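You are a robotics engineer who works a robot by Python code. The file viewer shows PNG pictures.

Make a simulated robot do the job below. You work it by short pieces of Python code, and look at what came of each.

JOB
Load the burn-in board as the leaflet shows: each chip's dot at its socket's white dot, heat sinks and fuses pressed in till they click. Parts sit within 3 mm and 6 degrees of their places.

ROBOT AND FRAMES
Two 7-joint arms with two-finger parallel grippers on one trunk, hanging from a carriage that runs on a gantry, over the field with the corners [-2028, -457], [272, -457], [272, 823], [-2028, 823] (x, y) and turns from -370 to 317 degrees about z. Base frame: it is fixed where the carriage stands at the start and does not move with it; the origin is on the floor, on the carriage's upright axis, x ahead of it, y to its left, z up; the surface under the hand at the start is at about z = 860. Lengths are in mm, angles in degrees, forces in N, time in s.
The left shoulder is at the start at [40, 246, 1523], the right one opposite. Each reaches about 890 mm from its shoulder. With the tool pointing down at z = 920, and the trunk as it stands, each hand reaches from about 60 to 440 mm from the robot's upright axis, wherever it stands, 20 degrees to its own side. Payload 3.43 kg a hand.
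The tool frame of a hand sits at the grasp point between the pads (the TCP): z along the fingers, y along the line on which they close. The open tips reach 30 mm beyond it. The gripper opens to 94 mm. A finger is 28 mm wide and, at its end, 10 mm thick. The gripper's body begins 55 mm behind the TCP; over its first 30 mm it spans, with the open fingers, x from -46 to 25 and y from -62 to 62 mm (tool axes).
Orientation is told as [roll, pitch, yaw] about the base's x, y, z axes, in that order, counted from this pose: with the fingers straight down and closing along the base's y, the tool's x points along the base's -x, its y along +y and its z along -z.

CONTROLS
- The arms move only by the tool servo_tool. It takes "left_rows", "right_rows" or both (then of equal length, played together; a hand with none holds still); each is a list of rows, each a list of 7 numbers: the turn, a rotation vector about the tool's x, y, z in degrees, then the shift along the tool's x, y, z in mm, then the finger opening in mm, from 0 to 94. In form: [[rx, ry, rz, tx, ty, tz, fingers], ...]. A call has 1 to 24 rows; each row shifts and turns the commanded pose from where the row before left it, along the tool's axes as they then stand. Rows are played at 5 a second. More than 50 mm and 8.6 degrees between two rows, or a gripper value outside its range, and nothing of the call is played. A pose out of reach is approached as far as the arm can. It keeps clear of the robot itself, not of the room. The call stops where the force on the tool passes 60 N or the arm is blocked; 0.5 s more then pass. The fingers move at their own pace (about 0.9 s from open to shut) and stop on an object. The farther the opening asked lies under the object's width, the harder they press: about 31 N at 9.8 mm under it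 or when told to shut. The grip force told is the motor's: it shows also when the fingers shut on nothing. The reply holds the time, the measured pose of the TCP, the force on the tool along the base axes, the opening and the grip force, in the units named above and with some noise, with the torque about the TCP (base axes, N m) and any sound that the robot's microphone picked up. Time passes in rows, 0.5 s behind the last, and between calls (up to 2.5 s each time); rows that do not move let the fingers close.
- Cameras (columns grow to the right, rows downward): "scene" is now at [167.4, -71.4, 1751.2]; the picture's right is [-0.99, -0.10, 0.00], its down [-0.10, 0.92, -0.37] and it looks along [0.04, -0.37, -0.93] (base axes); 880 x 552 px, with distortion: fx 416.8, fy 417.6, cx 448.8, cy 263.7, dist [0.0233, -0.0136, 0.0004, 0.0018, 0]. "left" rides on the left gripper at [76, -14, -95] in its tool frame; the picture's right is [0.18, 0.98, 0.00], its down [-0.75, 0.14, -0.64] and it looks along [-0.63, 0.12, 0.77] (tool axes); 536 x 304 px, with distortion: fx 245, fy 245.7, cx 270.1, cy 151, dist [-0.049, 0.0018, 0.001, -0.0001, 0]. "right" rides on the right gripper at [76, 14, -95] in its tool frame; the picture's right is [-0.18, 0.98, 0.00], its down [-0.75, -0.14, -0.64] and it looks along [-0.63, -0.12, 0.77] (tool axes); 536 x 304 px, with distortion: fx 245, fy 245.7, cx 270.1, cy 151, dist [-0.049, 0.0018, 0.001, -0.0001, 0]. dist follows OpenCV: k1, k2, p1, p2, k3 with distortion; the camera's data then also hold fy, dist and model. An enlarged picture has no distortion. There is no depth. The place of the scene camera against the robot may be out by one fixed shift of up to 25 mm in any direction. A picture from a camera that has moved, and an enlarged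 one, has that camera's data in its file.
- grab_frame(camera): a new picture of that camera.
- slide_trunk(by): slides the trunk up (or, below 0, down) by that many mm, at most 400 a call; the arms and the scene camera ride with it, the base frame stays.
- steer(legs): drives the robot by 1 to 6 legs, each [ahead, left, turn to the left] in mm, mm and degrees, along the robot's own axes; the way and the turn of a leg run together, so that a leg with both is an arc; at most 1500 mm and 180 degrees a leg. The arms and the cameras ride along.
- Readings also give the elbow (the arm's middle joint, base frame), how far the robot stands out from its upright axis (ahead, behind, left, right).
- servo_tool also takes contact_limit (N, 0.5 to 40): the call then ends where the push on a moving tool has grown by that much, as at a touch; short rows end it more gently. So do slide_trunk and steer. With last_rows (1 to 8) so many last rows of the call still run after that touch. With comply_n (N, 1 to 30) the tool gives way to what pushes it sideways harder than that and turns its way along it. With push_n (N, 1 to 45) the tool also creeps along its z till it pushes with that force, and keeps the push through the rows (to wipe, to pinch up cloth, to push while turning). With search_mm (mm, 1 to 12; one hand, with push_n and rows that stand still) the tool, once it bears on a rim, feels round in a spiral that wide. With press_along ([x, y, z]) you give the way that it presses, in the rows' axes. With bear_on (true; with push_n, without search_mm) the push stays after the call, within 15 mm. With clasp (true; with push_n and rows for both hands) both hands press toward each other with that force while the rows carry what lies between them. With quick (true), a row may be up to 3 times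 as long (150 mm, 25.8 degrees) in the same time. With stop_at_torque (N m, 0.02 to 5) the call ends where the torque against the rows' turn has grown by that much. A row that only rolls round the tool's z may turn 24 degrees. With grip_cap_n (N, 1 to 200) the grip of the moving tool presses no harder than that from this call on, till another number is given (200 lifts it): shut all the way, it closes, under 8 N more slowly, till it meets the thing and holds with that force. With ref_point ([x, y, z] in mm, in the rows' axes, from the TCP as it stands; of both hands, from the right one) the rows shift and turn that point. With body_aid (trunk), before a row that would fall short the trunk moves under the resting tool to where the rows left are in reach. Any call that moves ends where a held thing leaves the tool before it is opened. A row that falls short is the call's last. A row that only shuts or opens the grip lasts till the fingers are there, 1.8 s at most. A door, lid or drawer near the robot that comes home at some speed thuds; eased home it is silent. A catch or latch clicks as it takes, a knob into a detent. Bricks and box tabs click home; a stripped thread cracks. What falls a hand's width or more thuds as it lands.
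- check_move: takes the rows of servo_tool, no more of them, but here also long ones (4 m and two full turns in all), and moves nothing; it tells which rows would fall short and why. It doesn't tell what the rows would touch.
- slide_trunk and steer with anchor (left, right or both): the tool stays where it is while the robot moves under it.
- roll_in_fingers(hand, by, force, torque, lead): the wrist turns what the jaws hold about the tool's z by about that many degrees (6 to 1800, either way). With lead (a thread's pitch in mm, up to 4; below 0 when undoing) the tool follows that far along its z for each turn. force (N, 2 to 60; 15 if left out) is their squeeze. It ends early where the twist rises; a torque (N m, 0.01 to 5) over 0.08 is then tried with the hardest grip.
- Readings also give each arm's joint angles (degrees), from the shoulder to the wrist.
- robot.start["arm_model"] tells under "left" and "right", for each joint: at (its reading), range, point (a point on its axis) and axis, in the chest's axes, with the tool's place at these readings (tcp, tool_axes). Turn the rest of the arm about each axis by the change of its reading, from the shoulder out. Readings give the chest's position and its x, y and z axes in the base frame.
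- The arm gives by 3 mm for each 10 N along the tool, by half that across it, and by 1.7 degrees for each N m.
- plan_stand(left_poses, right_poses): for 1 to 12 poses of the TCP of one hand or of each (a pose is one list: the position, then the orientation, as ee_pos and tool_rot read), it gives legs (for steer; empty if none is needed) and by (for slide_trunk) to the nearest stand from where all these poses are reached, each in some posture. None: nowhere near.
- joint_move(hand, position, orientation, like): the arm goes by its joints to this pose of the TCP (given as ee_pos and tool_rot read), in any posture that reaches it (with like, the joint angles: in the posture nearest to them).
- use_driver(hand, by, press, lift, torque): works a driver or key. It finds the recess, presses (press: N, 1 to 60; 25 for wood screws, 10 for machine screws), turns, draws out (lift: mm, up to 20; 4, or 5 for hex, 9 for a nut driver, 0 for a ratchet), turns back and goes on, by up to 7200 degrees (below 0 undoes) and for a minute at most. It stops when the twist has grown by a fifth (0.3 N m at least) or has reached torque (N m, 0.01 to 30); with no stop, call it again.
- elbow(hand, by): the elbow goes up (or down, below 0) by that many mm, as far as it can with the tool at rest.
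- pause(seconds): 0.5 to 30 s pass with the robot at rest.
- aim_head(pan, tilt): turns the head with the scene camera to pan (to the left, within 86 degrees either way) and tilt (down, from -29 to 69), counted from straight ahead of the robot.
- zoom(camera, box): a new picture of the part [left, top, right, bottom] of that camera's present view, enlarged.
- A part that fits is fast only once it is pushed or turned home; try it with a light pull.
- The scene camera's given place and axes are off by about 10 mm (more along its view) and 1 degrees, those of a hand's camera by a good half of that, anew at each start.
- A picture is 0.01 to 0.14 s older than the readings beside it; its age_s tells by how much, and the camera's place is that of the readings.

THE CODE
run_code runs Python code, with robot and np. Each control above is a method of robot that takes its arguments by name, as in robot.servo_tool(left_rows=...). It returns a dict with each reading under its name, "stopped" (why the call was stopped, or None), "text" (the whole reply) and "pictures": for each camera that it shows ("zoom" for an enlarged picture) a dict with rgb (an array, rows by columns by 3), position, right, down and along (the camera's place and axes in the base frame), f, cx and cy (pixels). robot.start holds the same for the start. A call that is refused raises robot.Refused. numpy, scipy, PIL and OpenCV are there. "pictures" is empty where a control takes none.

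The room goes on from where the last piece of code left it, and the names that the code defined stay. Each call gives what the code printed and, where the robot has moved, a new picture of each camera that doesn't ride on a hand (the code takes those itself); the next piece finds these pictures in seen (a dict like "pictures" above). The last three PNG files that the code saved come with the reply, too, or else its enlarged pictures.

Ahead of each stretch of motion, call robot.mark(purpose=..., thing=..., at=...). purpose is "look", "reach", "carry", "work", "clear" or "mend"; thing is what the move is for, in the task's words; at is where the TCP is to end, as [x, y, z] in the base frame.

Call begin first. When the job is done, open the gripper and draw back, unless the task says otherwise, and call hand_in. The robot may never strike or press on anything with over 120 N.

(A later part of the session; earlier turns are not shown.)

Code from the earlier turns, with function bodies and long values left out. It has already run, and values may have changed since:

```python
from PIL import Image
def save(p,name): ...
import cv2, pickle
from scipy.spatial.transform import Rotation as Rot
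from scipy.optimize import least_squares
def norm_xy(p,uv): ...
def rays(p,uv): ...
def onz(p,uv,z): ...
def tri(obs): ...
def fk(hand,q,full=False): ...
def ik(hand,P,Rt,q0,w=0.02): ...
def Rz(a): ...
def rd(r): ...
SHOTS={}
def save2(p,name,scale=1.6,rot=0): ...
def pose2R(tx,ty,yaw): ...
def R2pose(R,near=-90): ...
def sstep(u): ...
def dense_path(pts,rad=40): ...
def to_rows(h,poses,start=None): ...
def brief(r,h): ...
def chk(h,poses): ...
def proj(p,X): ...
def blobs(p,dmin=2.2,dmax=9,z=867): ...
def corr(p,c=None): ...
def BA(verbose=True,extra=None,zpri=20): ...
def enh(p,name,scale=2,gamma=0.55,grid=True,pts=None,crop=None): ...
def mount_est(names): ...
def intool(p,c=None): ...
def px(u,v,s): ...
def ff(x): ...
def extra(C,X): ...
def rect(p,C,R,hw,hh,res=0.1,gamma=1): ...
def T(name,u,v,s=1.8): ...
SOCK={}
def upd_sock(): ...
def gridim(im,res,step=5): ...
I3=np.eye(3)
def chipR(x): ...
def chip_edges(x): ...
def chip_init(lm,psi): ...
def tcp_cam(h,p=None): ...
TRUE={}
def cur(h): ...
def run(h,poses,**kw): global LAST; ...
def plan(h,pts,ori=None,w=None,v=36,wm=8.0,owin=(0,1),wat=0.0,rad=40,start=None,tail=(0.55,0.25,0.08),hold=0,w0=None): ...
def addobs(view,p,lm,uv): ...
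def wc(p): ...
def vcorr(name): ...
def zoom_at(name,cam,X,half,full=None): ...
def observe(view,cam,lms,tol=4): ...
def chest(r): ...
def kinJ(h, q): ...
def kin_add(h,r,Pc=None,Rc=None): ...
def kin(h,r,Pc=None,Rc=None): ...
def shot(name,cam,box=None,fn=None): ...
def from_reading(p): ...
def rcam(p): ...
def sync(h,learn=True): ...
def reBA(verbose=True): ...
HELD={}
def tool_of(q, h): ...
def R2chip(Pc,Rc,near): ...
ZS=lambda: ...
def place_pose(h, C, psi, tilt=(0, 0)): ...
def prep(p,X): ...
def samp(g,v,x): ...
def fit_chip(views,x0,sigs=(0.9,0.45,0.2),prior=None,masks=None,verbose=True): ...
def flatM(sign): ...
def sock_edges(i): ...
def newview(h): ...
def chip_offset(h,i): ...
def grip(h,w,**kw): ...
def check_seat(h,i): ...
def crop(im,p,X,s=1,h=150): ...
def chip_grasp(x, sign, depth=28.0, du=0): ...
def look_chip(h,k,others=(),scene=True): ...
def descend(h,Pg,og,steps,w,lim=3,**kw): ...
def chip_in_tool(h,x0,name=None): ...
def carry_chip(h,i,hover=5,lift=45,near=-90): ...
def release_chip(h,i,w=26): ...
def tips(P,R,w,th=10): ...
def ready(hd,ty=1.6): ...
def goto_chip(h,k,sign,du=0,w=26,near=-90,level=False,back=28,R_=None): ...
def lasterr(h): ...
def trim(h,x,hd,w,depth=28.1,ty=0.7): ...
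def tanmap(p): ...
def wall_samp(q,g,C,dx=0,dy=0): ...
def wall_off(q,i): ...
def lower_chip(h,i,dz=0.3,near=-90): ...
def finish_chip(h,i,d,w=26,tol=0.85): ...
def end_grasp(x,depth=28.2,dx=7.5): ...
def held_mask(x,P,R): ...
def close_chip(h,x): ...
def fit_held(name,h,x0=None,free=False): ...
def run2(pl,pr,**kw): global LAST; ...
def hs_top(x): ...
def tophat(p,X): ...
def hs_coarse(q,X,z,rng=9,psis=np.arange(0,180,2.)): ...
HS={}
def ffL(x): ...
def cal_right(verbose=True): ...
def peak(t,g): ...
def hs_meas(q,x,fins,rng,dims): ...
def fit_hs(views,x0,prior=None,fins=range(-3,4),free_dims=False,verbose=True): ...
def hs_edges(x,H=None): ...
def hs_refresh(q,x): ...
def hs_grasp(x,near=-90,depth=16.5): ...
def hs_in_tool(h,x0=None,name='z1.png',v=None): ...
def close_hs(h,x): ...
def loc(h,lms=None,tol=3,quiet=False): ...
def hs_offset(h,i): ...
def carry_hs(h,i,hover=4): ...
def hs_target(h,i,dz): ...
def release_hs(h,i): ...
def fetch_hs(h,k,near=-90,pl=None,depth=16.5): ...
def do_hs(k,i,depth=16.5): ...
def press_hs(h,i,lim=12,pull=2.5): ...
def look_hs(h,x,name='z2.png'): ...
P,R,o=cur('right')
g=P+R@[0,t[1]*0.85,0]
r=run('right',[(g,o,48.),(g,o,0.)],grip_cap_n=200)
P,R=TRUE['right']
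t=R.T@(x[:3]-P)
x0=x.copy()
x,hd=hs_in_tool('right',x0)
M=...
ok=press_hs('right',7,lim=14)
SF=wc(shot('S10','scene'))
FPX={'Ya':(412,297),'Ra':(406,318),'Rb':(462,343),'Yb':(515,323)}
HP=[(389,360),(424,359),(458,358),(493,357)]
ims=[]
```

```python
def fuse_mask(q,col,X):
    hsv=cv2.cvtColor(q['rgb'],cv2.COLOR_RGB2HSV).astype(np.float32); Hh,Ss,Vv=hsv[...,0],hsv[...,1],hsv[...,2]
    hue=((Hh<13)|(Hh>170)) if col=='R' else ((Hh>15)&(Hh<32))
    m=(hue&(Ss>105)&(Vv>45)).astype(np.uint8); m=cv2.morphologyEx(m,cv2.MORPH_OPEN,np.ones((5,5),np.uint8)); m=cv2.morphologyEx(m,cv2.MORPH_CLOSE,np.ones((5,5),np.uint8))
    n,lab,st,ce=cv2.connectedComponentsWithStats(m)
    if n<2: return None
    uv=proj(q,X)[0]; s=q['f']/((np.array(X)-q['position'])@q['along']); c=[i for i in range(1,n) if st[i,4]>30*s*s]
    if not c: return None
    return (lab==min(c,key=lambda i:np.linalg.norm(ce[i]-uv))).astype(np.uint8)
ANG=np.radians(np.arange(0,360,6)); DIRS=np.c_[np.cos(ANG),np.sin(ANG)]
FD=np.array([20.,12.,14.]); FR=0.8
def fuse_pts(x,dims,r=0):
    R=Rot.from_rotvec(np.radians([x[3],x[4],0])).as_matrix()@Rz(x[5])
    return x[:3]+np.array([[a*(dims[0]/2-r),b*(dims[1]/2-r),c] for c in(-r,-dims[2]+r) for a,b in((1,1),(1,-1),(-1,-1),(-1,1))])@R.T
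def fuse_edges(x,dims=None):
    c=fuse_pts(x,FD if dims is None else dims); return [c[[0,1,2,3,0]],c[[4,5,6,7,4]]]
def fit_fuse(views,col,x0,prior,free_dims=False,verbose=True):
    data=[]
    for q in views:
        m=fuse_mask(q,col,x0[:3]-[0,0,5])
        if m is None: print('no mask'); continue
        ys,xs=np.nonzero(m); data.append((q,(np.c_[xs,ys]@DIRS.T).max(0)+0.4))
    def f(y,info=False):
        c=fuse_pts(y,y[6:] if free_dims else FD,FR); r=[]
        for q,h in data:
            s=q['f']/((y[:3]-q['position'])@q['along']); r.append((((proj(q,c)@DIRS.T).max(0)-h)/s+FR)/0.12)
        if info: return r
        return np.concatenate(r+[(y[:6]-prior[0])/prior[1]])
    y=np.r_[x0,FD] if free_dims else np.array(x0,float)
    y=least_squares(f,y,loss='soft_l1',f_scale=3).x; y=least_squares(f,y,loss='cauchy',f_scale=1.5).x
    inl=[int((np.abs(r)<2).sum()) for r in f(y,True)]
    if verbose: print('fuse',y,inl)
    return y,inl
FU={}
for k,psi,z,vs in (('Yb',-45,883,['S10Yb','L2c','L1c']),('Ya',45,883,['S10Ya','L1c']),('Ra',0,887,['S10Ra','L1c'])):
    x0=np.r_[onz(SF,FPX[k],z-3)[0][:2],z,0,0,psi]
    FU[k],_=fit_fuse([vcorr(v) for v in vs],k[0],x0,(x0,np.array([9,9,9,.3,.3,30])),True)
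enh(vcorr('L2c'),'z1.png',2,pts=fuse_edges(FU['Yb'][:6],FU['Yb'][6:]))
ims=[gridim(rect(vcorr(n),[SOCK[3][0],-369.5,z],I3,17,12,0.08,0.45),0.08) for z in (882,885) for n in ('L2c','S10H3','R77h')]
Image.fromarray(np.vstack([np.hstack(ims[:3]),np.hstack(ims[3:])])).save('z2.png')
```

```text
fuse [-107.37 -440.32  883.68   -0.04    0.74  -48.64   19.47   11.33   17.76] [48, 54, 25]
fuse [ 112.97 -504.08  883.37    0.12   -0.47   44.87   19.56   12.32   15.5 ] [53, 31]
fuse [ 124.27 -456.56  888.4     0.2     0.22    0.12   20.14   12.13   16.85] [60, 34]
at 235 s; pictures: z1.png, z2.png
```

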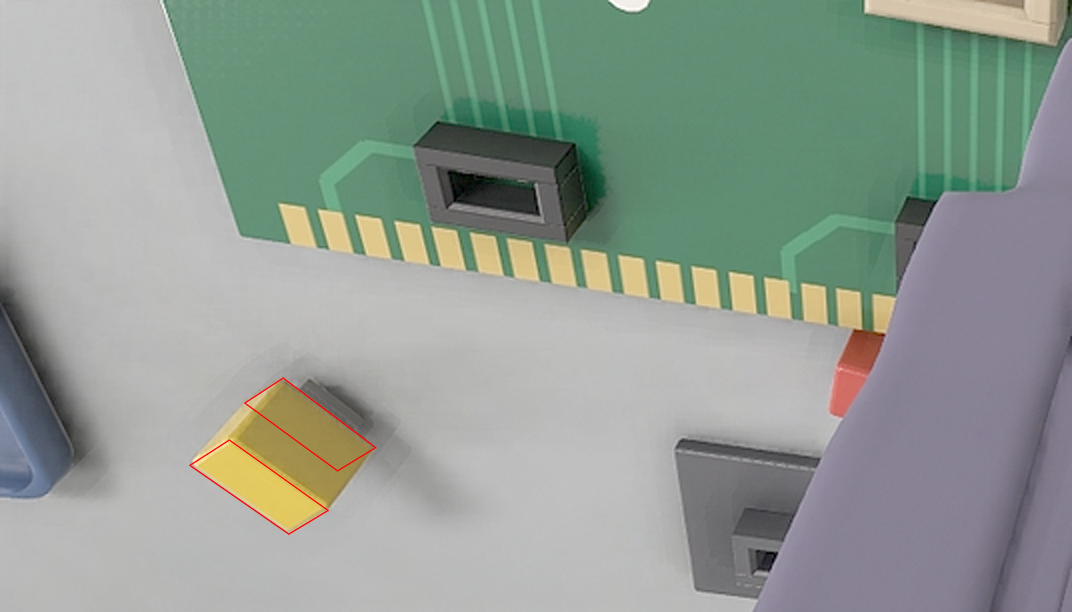

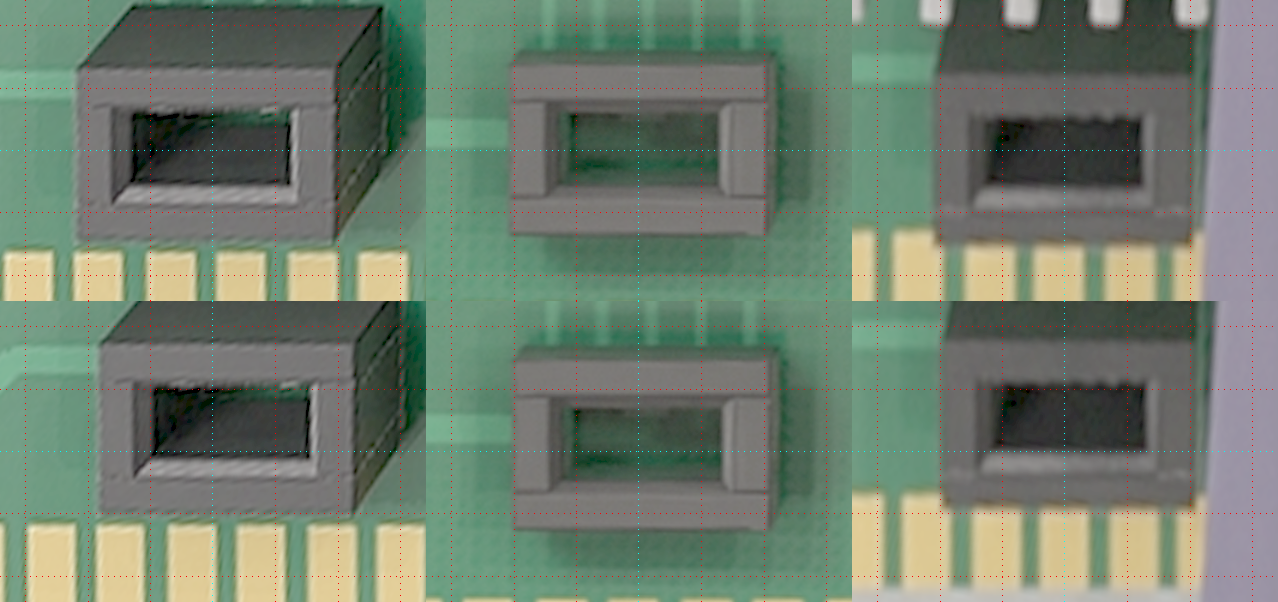

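```python
FD=np.array([19.8,11.9,16.2]); PLUG=7.0
HOLD={i:np.array([SOCK[i][0]+0.05,SOCK[i][1]-59.7,883.0]) for i in range(4)}
for k,psi,z in (('Yb',-48,883.2),('Ya',45,883.2),('Ra',0,888.),('Rb',-9,883.2)):
    x0=np.r_[onz(SF,FPX[k],z-3)[0][:2],z,0,0,psi]
    FU[k],_=fit_fuse([vcorr('S10'+k)],k[0],x0,(x0,np.array([9,9,.01,.05,.05,30])))
def fuse_grasp(x,depth=17.6,dx=0):
    yaw=x[5]-90; R=pose2R(0,0,yaw); return np.r_[x[:2],x[2]+depth]-R[:,0]*dx,np.array([0,0,yaw])
def look_fuse(h,k,x,name='z2.png',zs=1.0,free=False):
    v=newview(h); shot(v,h); zoom_at(v+'u',h,x[:3]-[0,0,8],44); q=wc(SHOTS[v+'u'])
    y,inl=fit_fuse([q],k[0],x,(x,np.array([9,9,zs,.3,.3,30])),free); print('moved by',y[:6]-x)
    enh(q,name,2,pts=fuse_edges(y[:6],y[6:] if free else None)); return v,y[:6],inl[0]
def goto_fuse(h,k,depth=17.6,dx=0,w=32,zt=952):
    x=FU[k]; Pg,og=fuse_grasp(x,depth,dx); P,R,o=cur(h); pre=np.r_[Pg[:2],x[2]+39]
    ps=plan(h,[np.r_[P[:2],max(zt,P[2])],np.r_[pre[:2],zt],pre] if P[2]<zt else [np.r_[pre[:2],zt+10],pre],ori=og,w=w,wat=.3,v=36,owin=(.1,.88),rad=24); c=chk(h,ps)
    if 'every row is in reach' not in c['text']: return None
    robot.mark(purpose='reach',thing='fuse',at=[float(a) for a in Pg]); r=run(h,ps); return look_fuse(h,k,x)
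v,x,n=goto_fuse('right','Yb')
y,_=fit_fuse([vcorr(v+'u'),vcorr('S10Yb'),vcorr('L2c')],'Y',x,(x,np.array([9,9,9,.3,.3,30])),True)
save(SHOTS[v],'r.png')
```

```text
fuse [-107.28 -440.24  883.2    -0.03    0.01  -48.41] [52]
fuse [ 113.04 -504.27  883.2     0.01   -0.     44.94] [56]
fuse [ 124.6  -457.02  888.      2.74    2.34   -0.33] [56]
fuse [   4.25 -399.58  883.2    -8.56    0.02  -11.18] [45]
every row is in reach
t=237.1 right pos=[-109.3, -438.7, 920.8] rot=[-0.3, 0.3, -138.1] F=[0.0, -0.7, -0.1] M=[0.0, -0.01, -0.01] w=31.9 g=0.1 q=[8, 0, -13, 74, -17, -82, 76] stop=None {"right joints allow a turn about the tool's z of": [130.0, -360.0], 'stops so far': 1}
   true [-110.39 -438.43  920.03] [   0.49   -0.04 -138.15] err [-3.11  1.81 -2.17] [ 0.49 -0.04  0.26]
fuse [-107.38 -440.73  882.23    0.06   -0.78  -48.24] [59]
moved by [-0.11 -0.49 -0.97  0.09 -0.79  0.17]
fuse [-107.15 -440.38  883.53    0.02    1.41  -48.33   19.38   11.75   17.56] [30, 55, 46]
at 237 s; pictures: scene, z2.png, r.png
```

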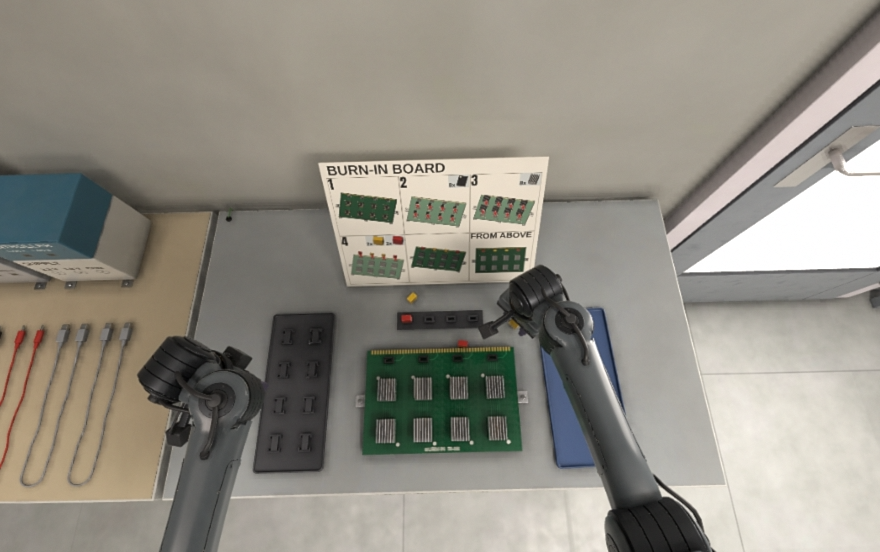

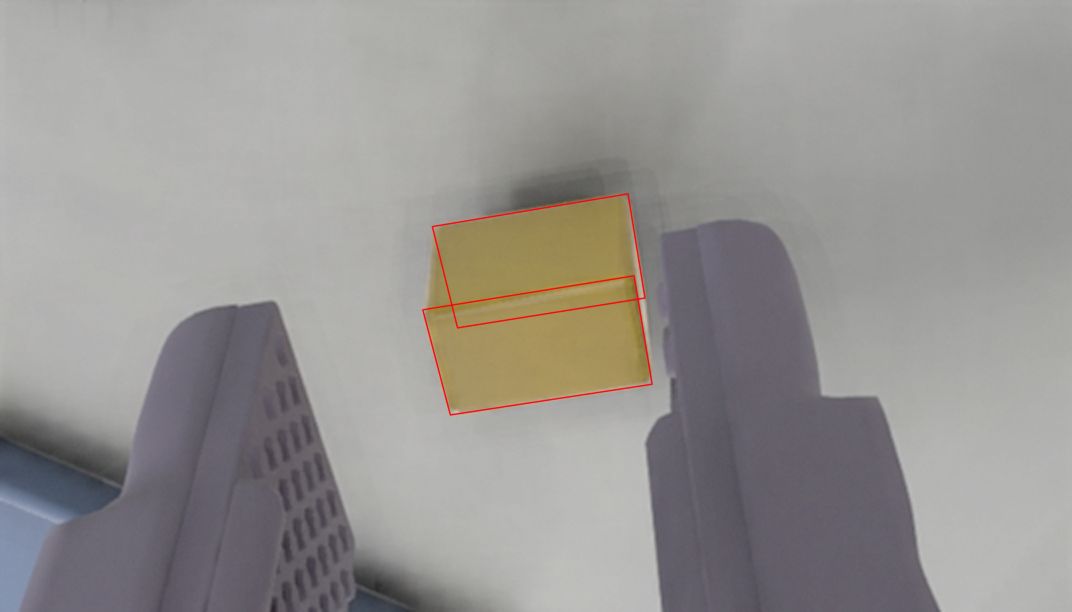

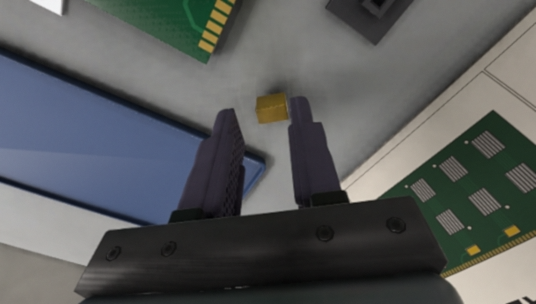

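```python
import inspect
print(x, v, FU, HOLD, FD, PLUG)
print(cur('right'), cur('left'))
```

```text
[-107.38 -440.73  882.23    0.06   -0.78  -48.24] R129 {'Yb': array([-107.28, -440.24,  883.2 ,   -0.03,    0.01,  -48.41]), 'Ya': array([ 113.04, -504.27,  883.2 ,    0.01,   -0.  ,   44.94]), 'Ra': array([ 124.6 , -457.02,  888.  ,    2.74,    2.34,   -0.33]), 'Rb': array([   4.25, -399.58,  883.2 ,   -8.56,    0.02,  -11.18])} {0: array([ 160.35, -369.41,  883.  ]), 1: array([  88.4 , -369.31,  883.  ]), 2: array([  16.47, -369.27,  883.  ]), 3: array([ -55.52, -369.21,  883.  ])} [19.8 11.9 16.2] 7.0
(array([-110.39, -438.43,  920.03]), array([[ 0.74,  0.67,  0.  ],
       [ 0.67, -0.74,  0.01],
       [ 0.01, -0.01, -1.  ]]), array([   0.49,   -0.04, -138.15])) (array([ 391.78, -319.68, 1009.24]), array([[ 0.5 ,  0.86,  0.  ],
       [ 0.86, -0.5 , -0.  ],
       [-0.  ,  0.  , -1.  ]]), array([  -0.03,   -0.02, -120.24]))
at 237 s; pictures: none, as the robot has not moved
```

```python
p=shot('sc_now','scene'); save(p,'a.png')
v,y,inl=look_fuse('right','Yb',x,name='b.png')
q=wc(shot('_r','right')); enh(q,'c.png',2,pts=fuse_edges(y))
```

```text
fuse [-107.55 -440.79  882.03    0.16   -1.03  -48.25] [59]
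moved by [-0.16 -0.06 -0.2   0.1  -0.25 -0.01]
at 237 s; pictures: a.png, b.png, c.png
```

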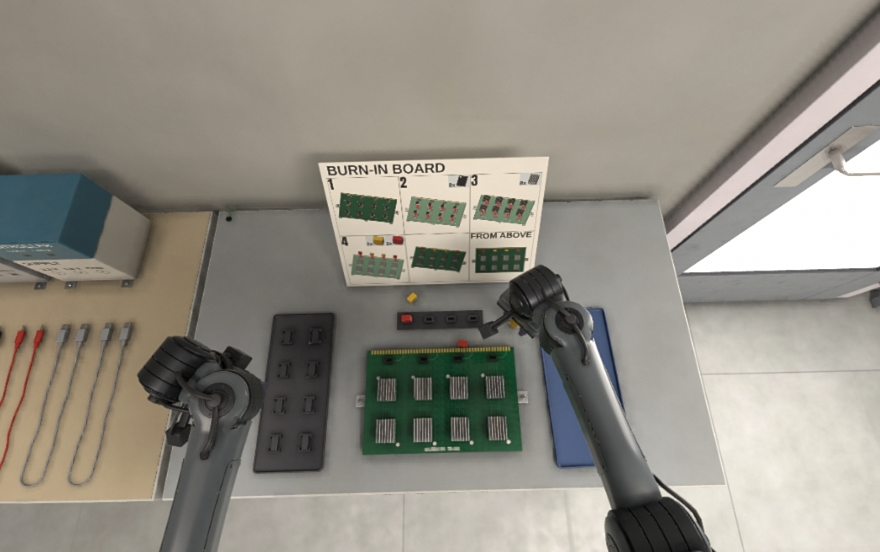

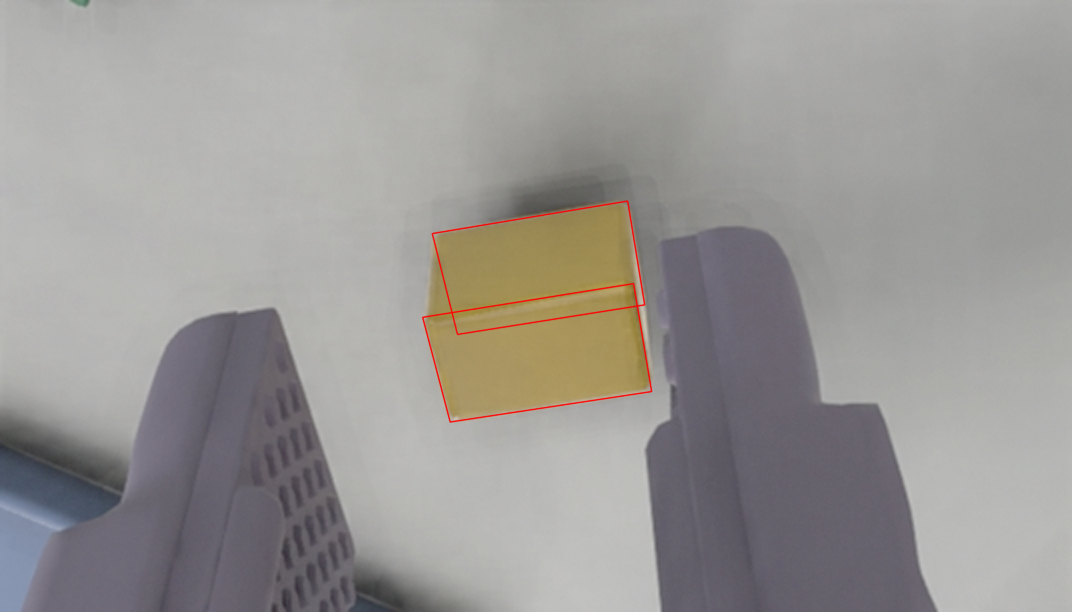

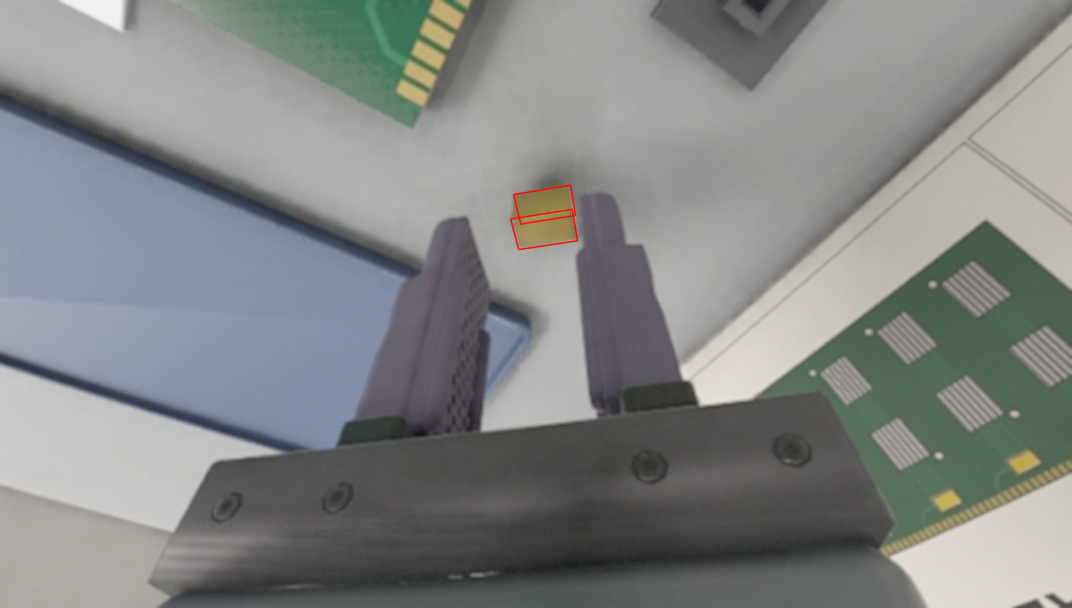

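```python
p=shot('lf1','scene',[335,222,445,290]); save(p,'a.png')
p=shot('lf2','scene',[440,222,550,290]); save(p,'b.png')
p=shot('lf3','scene',[350,285,540,404]); save(p,'c.png')
```

```text
at 237 s; pictures: a.png, b.png, c.png
```

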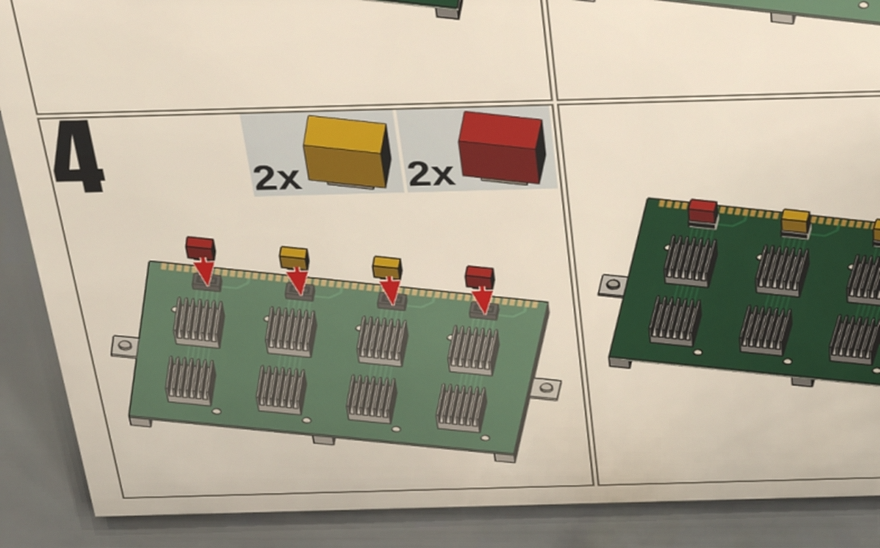

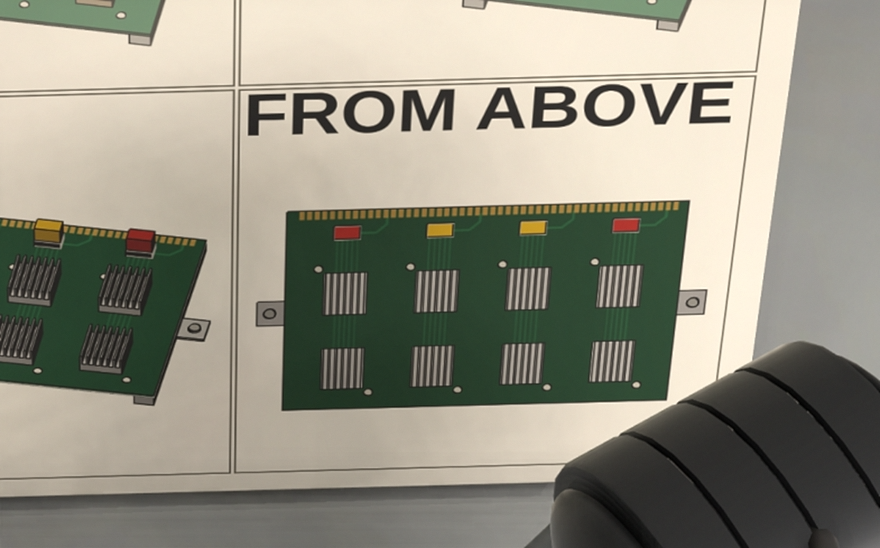

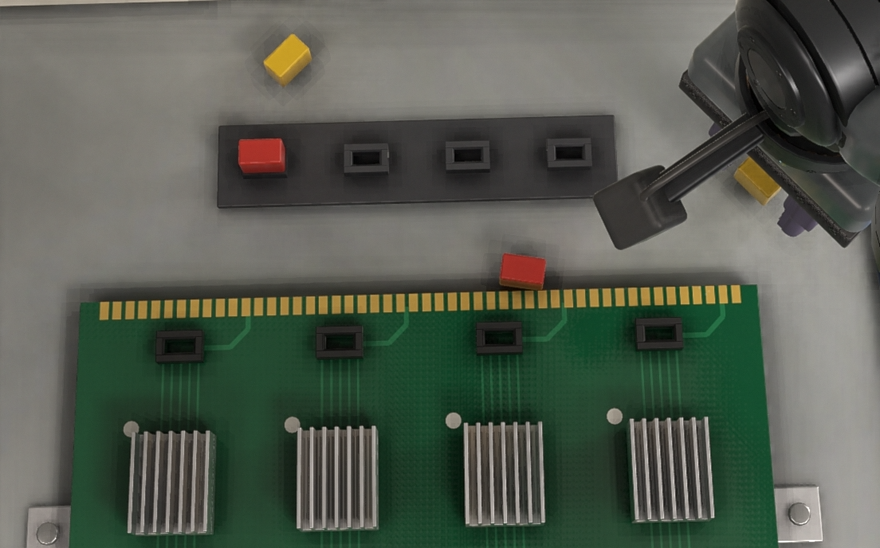

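```python
x=y.copy(); x[3:5]=0
Pg,og=fuse_grasp(x); print(Pg,og,lasterr('right'))
robot.mark(purpose='reach',thing='yellow fuse',at=[float(a) for a in Pg])
r=descend('right',Pg+0.4*lasterr('right'),og,(12,5,1.5,0),32)
v,y,inl=look_fuse('right','Yb',x,name='b.png')
P,R=tool_of(wc(SHOTS[v]),'right'); print('in tool',(y[:3]-P)@R)
```

```text
[-107.55 -440.79  899.63] [   0.      0.   -138.25] [-2.5   1.81 -2.17]
t=238.5 right pos=[-106.4, -441.6, 900.1] rot=[0.1, -0.1, -138.1] F=[-0.8, 0.3, 0.3] M=[-0.03, -0.01, 0.0] w=31.9 g=0.2 q=[10, 1, -16, 69, -15, -78, 76] stop=None {"right joints allow a turn about the tool's z of": [100.0, -360.0], 'stops so far': 1}
   true [-106.   -441.53  899.32] [  -0.06    0.01 -138.14] err [ 2.55 -1.47  0.55] [-0.06  0.01  0.11]
fuse [-107.63 -440.7   882.37    0.13   -1.51  -47.96] [58]
moved by [-0.09  0.09  0.35  0.13 -1.51  0.29]
in tool [-0.65 -1.72 16.94]
at 239 s; pictures: scene, b.png
```

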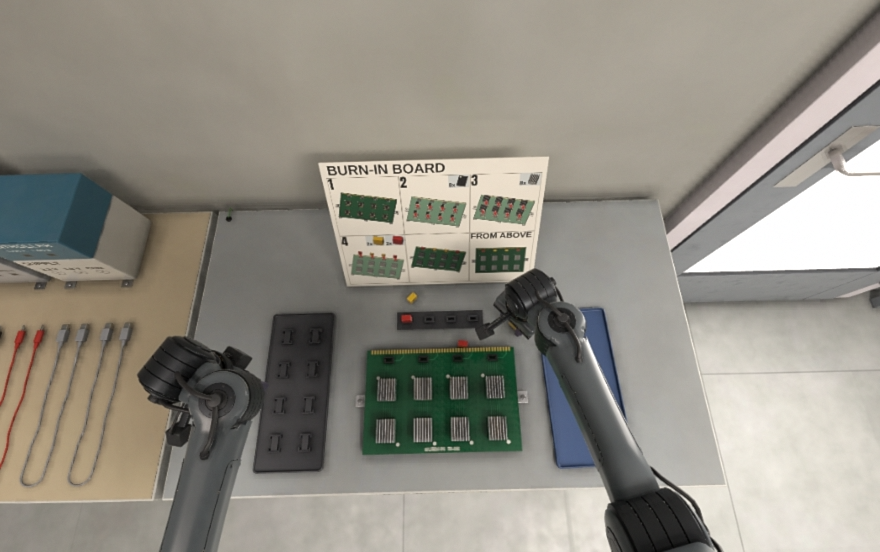

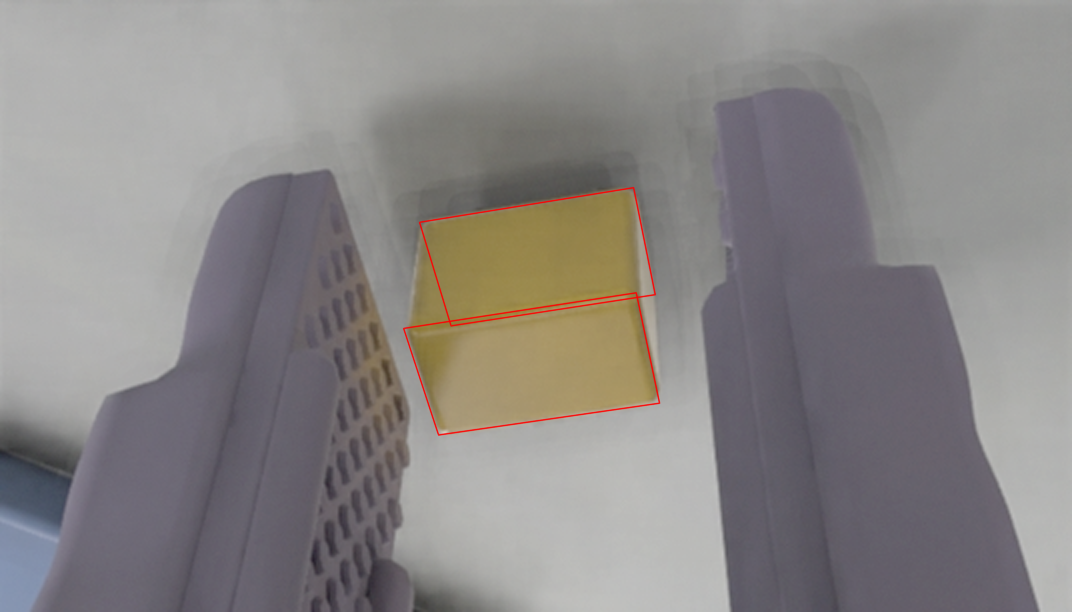

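```python
P,R,o=cur('right'); Pn=P+R@np.array([-0.4,-1.5,0]); on=np.array([0,0,-138.1])
r=run('right',[(Pn,on,26.),(Pn,on,26.),(Pn,on,0.)],grip_cap_n=200)
v,y,inl=look_fuse('right','Yb',x,name='b.png')
P,R=tool_of(wc(SHOTS[v]),'right'); print('in tool',(y[:3]-P)@R)
```

```text
t=239.4 right pos=[-108.5, -441.6, 900.9] rot=[0.1, -0.1, -138.1] F=[0.6, 0.1, 0.7] M=[0.03, 0.02, 0.01] w=19.0 g=31.3 q=[10, 1, -15, 69, -15, -78, 76] stop=None {'left_mean force': [-0.04, 0.11, 0.35], 'right_mean force': [0.23, -0.22, 0.29], "right joints allow a turn about the tool's z of": [100.0, -360.0], 'stops so far': 1}
   true [-108.4  -442.29  899.82] [  -0.08    0.02 -138.18] err [-1.1  -1.61  0.5 ] [-0.08  0.02 -0.08]
fuse [-110.78 -442.74  878.7     0.53   -0.02  -44.55] [34]
moved by [-3.24 -1.95 -3.33  0.53 -0.02  3.7 ]
in tool [-2.05 -1.28 21.12]
at 239 s; pictures: scene, b.png
```

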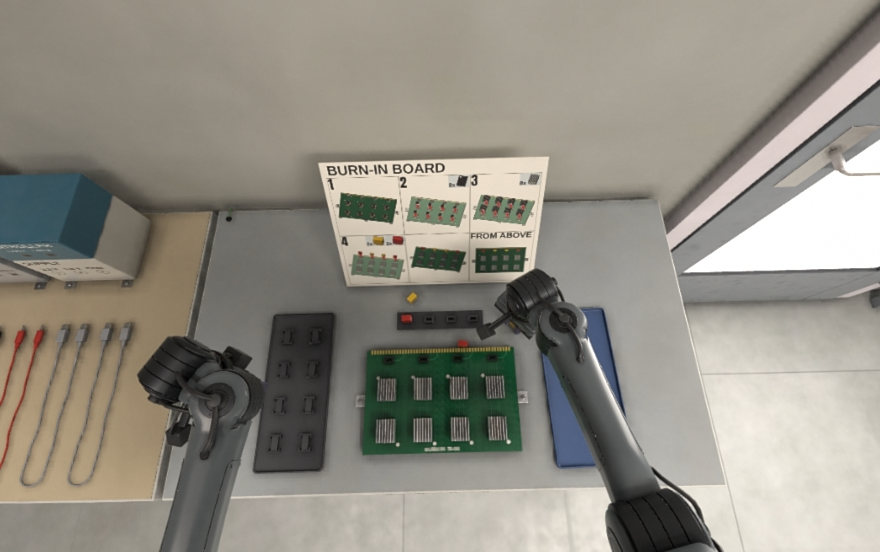

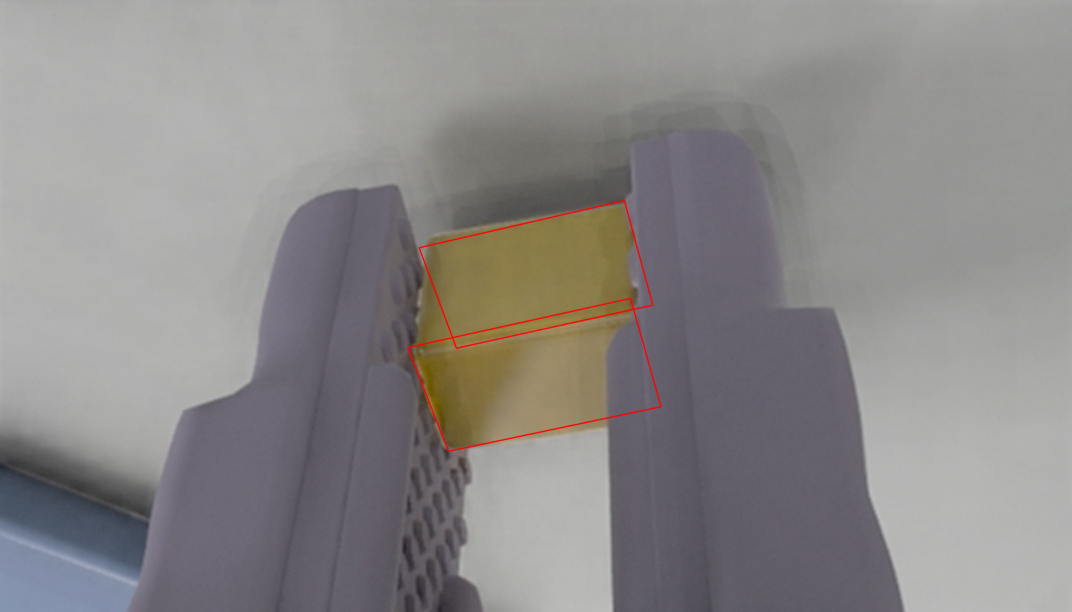

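```python
def edge_profile(q,h,xs=0.0,ys=np.linspace(-4,4,17),zs=np.arange(-5,50,0.05)):
    # samples the picture on the tool plane x=xs; returns z of that plane and mean colour
    P,R=tool_of(q,h); im=q['rgb'].astype(np.float32); out=[]
    for yy in ys:
        X=P+np.c_[np.full_like(zs,xs),np.full_like(zs,yy),zs]@R.T; uv=proj(q,X).astype(np.float32)
        out.append(cv2.remap(im,uv[:,0][None],uv[:,1][None],cv2.INTER_LINEAR)[0])
    return zs,np.mean(out,0),(q['position']-P)@R
import matplotlib
print(matplotlib.__version__)
```

```text
Traceback (most recent call last):
  File "code97", line 8, in <module>
    import matplotlib
ModuleNotFoundError: No module named 'matplotlib'
at 239 s; pictures: none, as the robot has not moved
```

```python
from scipy.ndimage import gaussian_filter1d
from scipy.signal import find_peaks
def fuse_lines(q,h,show=True):
    zs,c,C=edge_profile(q,h)
    sat=(c.max(1)-c.min(1))/(c.max(1)+1); lum=c.mean(1)
    ds=gaussian_filter1d(sat,4,order=1); dl=gaussian_filter1d(lum,4,order=1)
    pk,_=find_peaks(np.abs(ds),height=np.abs(ds).max()*0.12); pl,_=find_peaks(np.abs(dl),height=np.abs(dl).max()*0.12)
    if show:
        print('cam',C); print(' sat',[(round(zs[i],2),round(float(ds[i])*1000,1)) for i in pk]); print(' lum',[(round(zs[i],2),round(float(dl[i]),2)) for i in pl])
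    return zs,c,C
print(v)
n=int(v[1:])
for k in (n-1,n):
    q=wc(SHOTS['R%du'%k]); fuse_lines(q,'right'); print(tool_of(q,'right')[0])
enh(wc(SHOTS['R%du'%(n-1)]),'a.png',2); enh(wc(SHOTS['R%du'%n]),'b.png',2)
```

```text
R132
cam [ 82.33  18.19 -98.62]
 sat [(np.float64(8.6), 26.5), (np.float64(22.35), 3.9), (np.float64(23.1), -5.4), (np.float64(24.35), 11.4), (np.float64(42.45), -16.5), (np.float64(43.3), -16.3)]
 lum [(np.float64(5.5), -0.26), (np.float64(7.7), -0.31), (np.float64(8.7), -2.08), (np.float64(22.4), -0.59), (np.float64(23.15), 0.63), (np.float64(24.3), -1.08), (np.float64(25.45), -0.43), (np.float64(42.95), -1.99), (np.float64(48.9), 0.26)]
[-106.   -441.53  899.32]
cam [ 82.33  18.19 -98.62]
 sat [(np.float64(9.7), 23.8), (np.float64(23.6), 3.7), (np.float64(24.3), -6.3), (np.float64(25.55), 10.9), (np.float64(27.1), -4.4), (np.float64(44.55), -18.5)]
 lum [(np.float64(8.8), -0.28), (np.float64(9.8), -2.29), (np.float64(23.65), -0.41), (np.float64(24.35), 0.8), (np.float64(25.55), -0.82), (np.float64(26.6), -0.41), (np.float64(44.25), 0.35), (np.float64(45.1), -1.69)]
[-108.4  -442.29  899.82]
at 239 s; pictures: a.png, b.png
```

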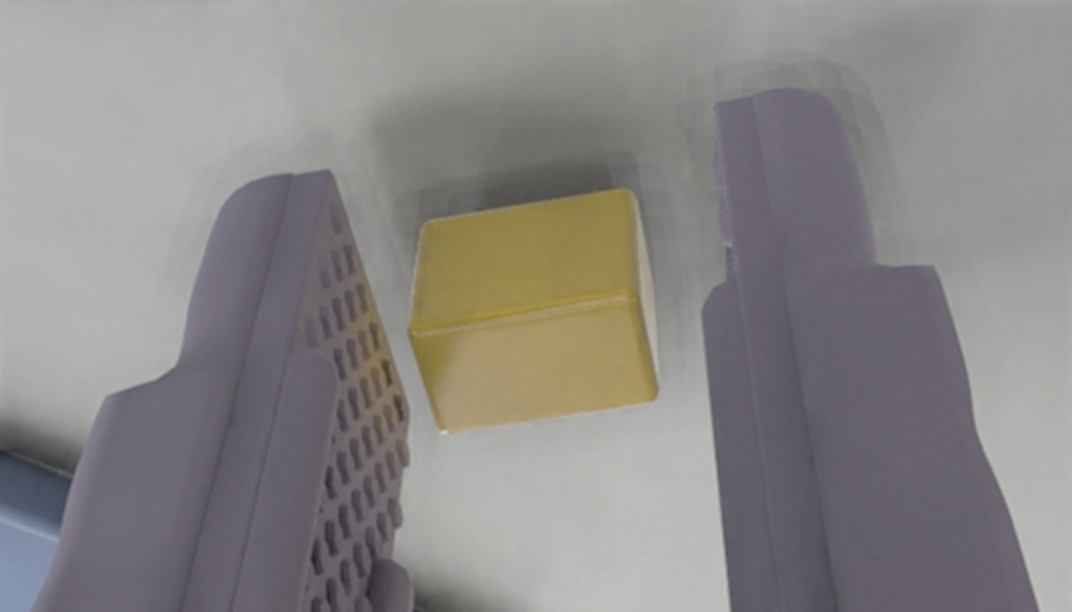

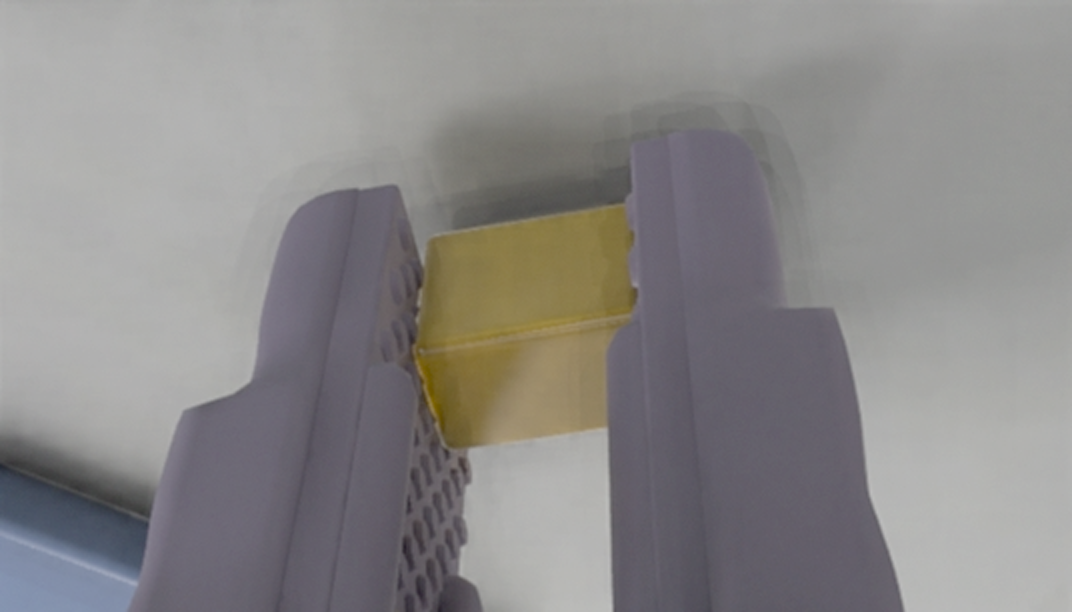

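```python
FT={'right':np.array([-0.15,0,17.2])}; FLEN=23.1
def fuse_tcp(h,i,gap,yaw=-90):
    R=pose2R(0,0,yaw); top=HOLD[i]+[0,0,FLEN+gap]; return top-R@FT[h],np.array([0,0,float(yaw)])
h='right'; Pt,ot=fuse_tcp(h,2,6); P,R,o=cur(h); print(Pt)
ps=plan(h,[np.r_[P[:2],945],np.r_[Pt[:2],947],Pt],ori=ot,w=0,v=32,owin=(.15,.85),rad=20); c=chk(h,ps)
if 'every row is in reach' in c['text']:
    robot.mark(purpose='carry',thing='yellow fuse',at=[float(a) for a in fuse_tcp(h,2,-5.5)[0]])
    r=run(h,ps); v=loc(h)
    q=vcorr(v); enh(q,'a.png',2)
    zoom_at(v+'u',h,HOLD[2]+[0,0,6],44); q=vcorr(v+'u') if False else wc(SHOTS[v+'u']); fuse_lines(q,h); enh(q,'b.png',2)
```

```text
[  16.47 -369.12  929.3 ]
every row is in reach
t=241.9 right pos=[17.4, -369.0, 930.8] rot=[-0.2, -0.2, -90.0] F=[1.3, -0.3, -0.5] M=[0.02, -0.01, 0.01] w=19.0 g=31.1 q=[7, 0, -33, 78, -33, -83, 64] stop=None {"right joints allow a turn about the tool's z of": [160.0, -350.0], 'stops so far': 1}
   true [  17.53 -368.64  930.53] [ -0.18   0.2  -90.09] err [1.06 0.48 1.23] [-0.18  0.2  -0.09]
R133 ['D2', 'D3'] res 0.4 shift [-0.06  0.43 -0.13] -> [  17.47 -368.2   930.4 ]
cam [ 82.33  18.19 -98.62]
 sat [(np.float64(0.9), 19.9), (np.float64(9.4), -13.5), (np.float64(10.1), 11.9), (np.float64(24.25), -10.8), (np.float64(25.6), 8.9), (np.float64(26.55), 6.5), (np.float64(44.45), -14.4), (np.float64(45.15), -9.2), (np.float64(46.35), 21.3), (np.float64(47.0), -18.4), (np.float64(48.15), 11.9), (np.float64(49.7), -4.8)]
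 lum [(np.float64(-3.05), 3.61), (np.float64(0.85), -1.44), (np.float64(1.4), -1.34), (np.float64(9.35), 1.1), (np.float64(9.95), -2.34), (np.float64(24.3), 1.7), (np.float64(25.6), -0.8), (np.float64(26.6), -0.97), (np.float64(44.9), -1.75), (np.float64(46.25), -1.91)]
at 242 s; pictures: scene, a.png, b.png
```

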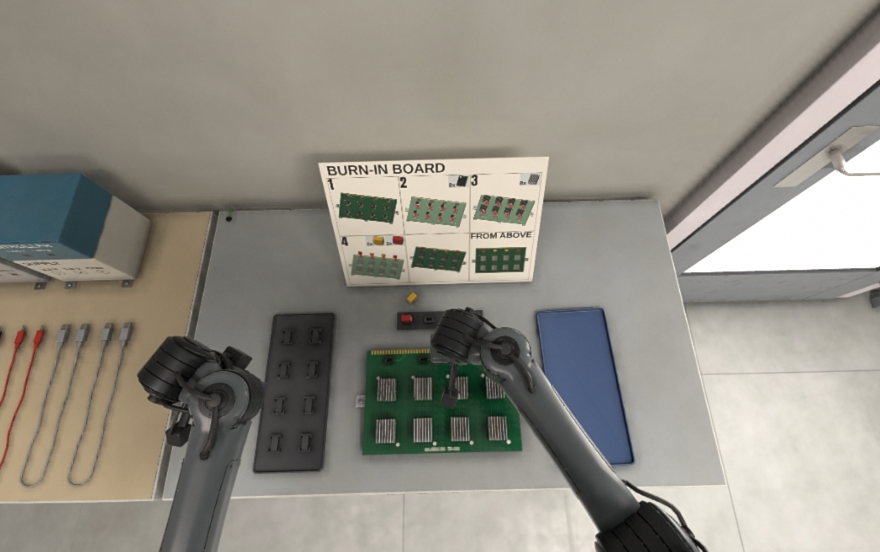

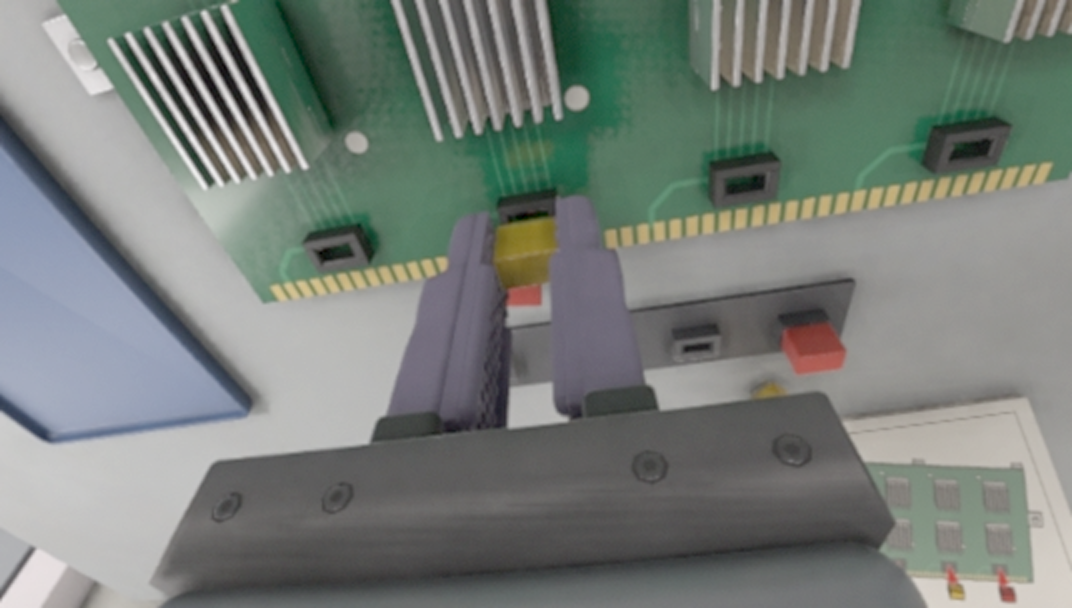

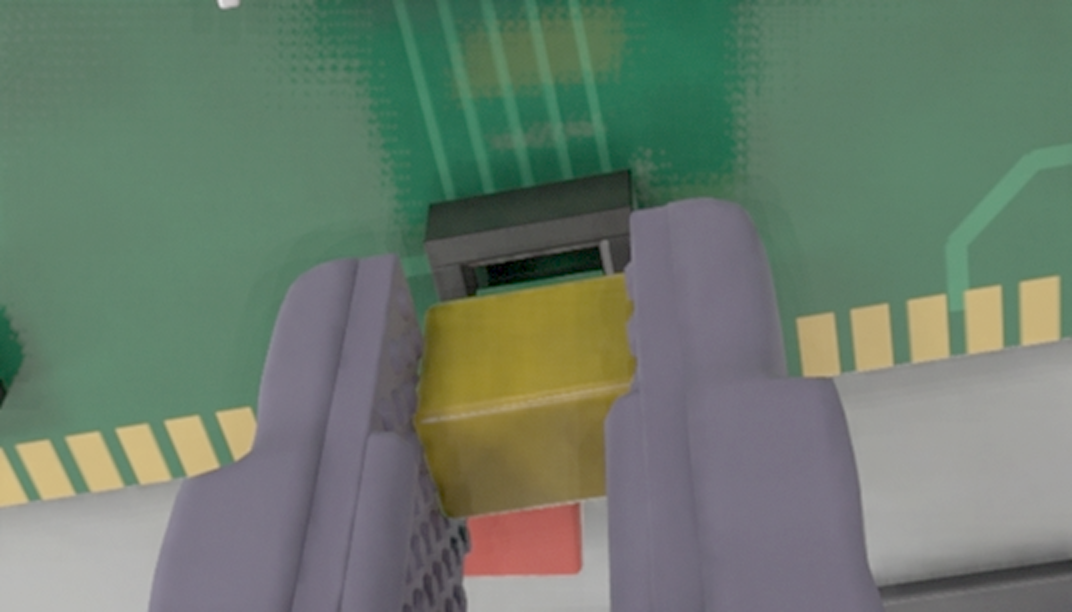

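```python
def box(c,a,b,z): return np.array([[c[0]+sx*a/2,c[1]+sy*b/2,z] for sx,sy in((1,1),(1,-1),(-1,-1),(-1,1),(1,1))])
def hold_edges(i):
    c=HOLD[i]; return [box(c,20.4,13.6,883),box(c,15,8,883),box(c,12.6,5.6,881.8),box(c,20.4,13.6,875.6)[[3,0]]]
zoom_at(v+'w',h,HOLD[2]+[0,0,2],26); q=vcorr(v+'w'); enh(q,'a.png',2,pts=hold_edges(2)); enh(q,'b.png',2,gamma=0.45)
zoom_at(v+'x',h,HOLD[1],26); q=vcorr(v+'x'); enh(q,'c.png',2,pts=hold_edges(1))
P,R,o=cur(h); print('fuse top',P+R@FT[h],'plug end',P+R@(FT[h]+[0,0,24]),HOLD[2])
```

```text
fuse top [  17.41 -368.4   913.2 ] plug end [  17.33 -368.47  889.2 ] [  16.47 -369.27  883.  ]
at 242 s; pictures: a.png, b.png, c.png
```

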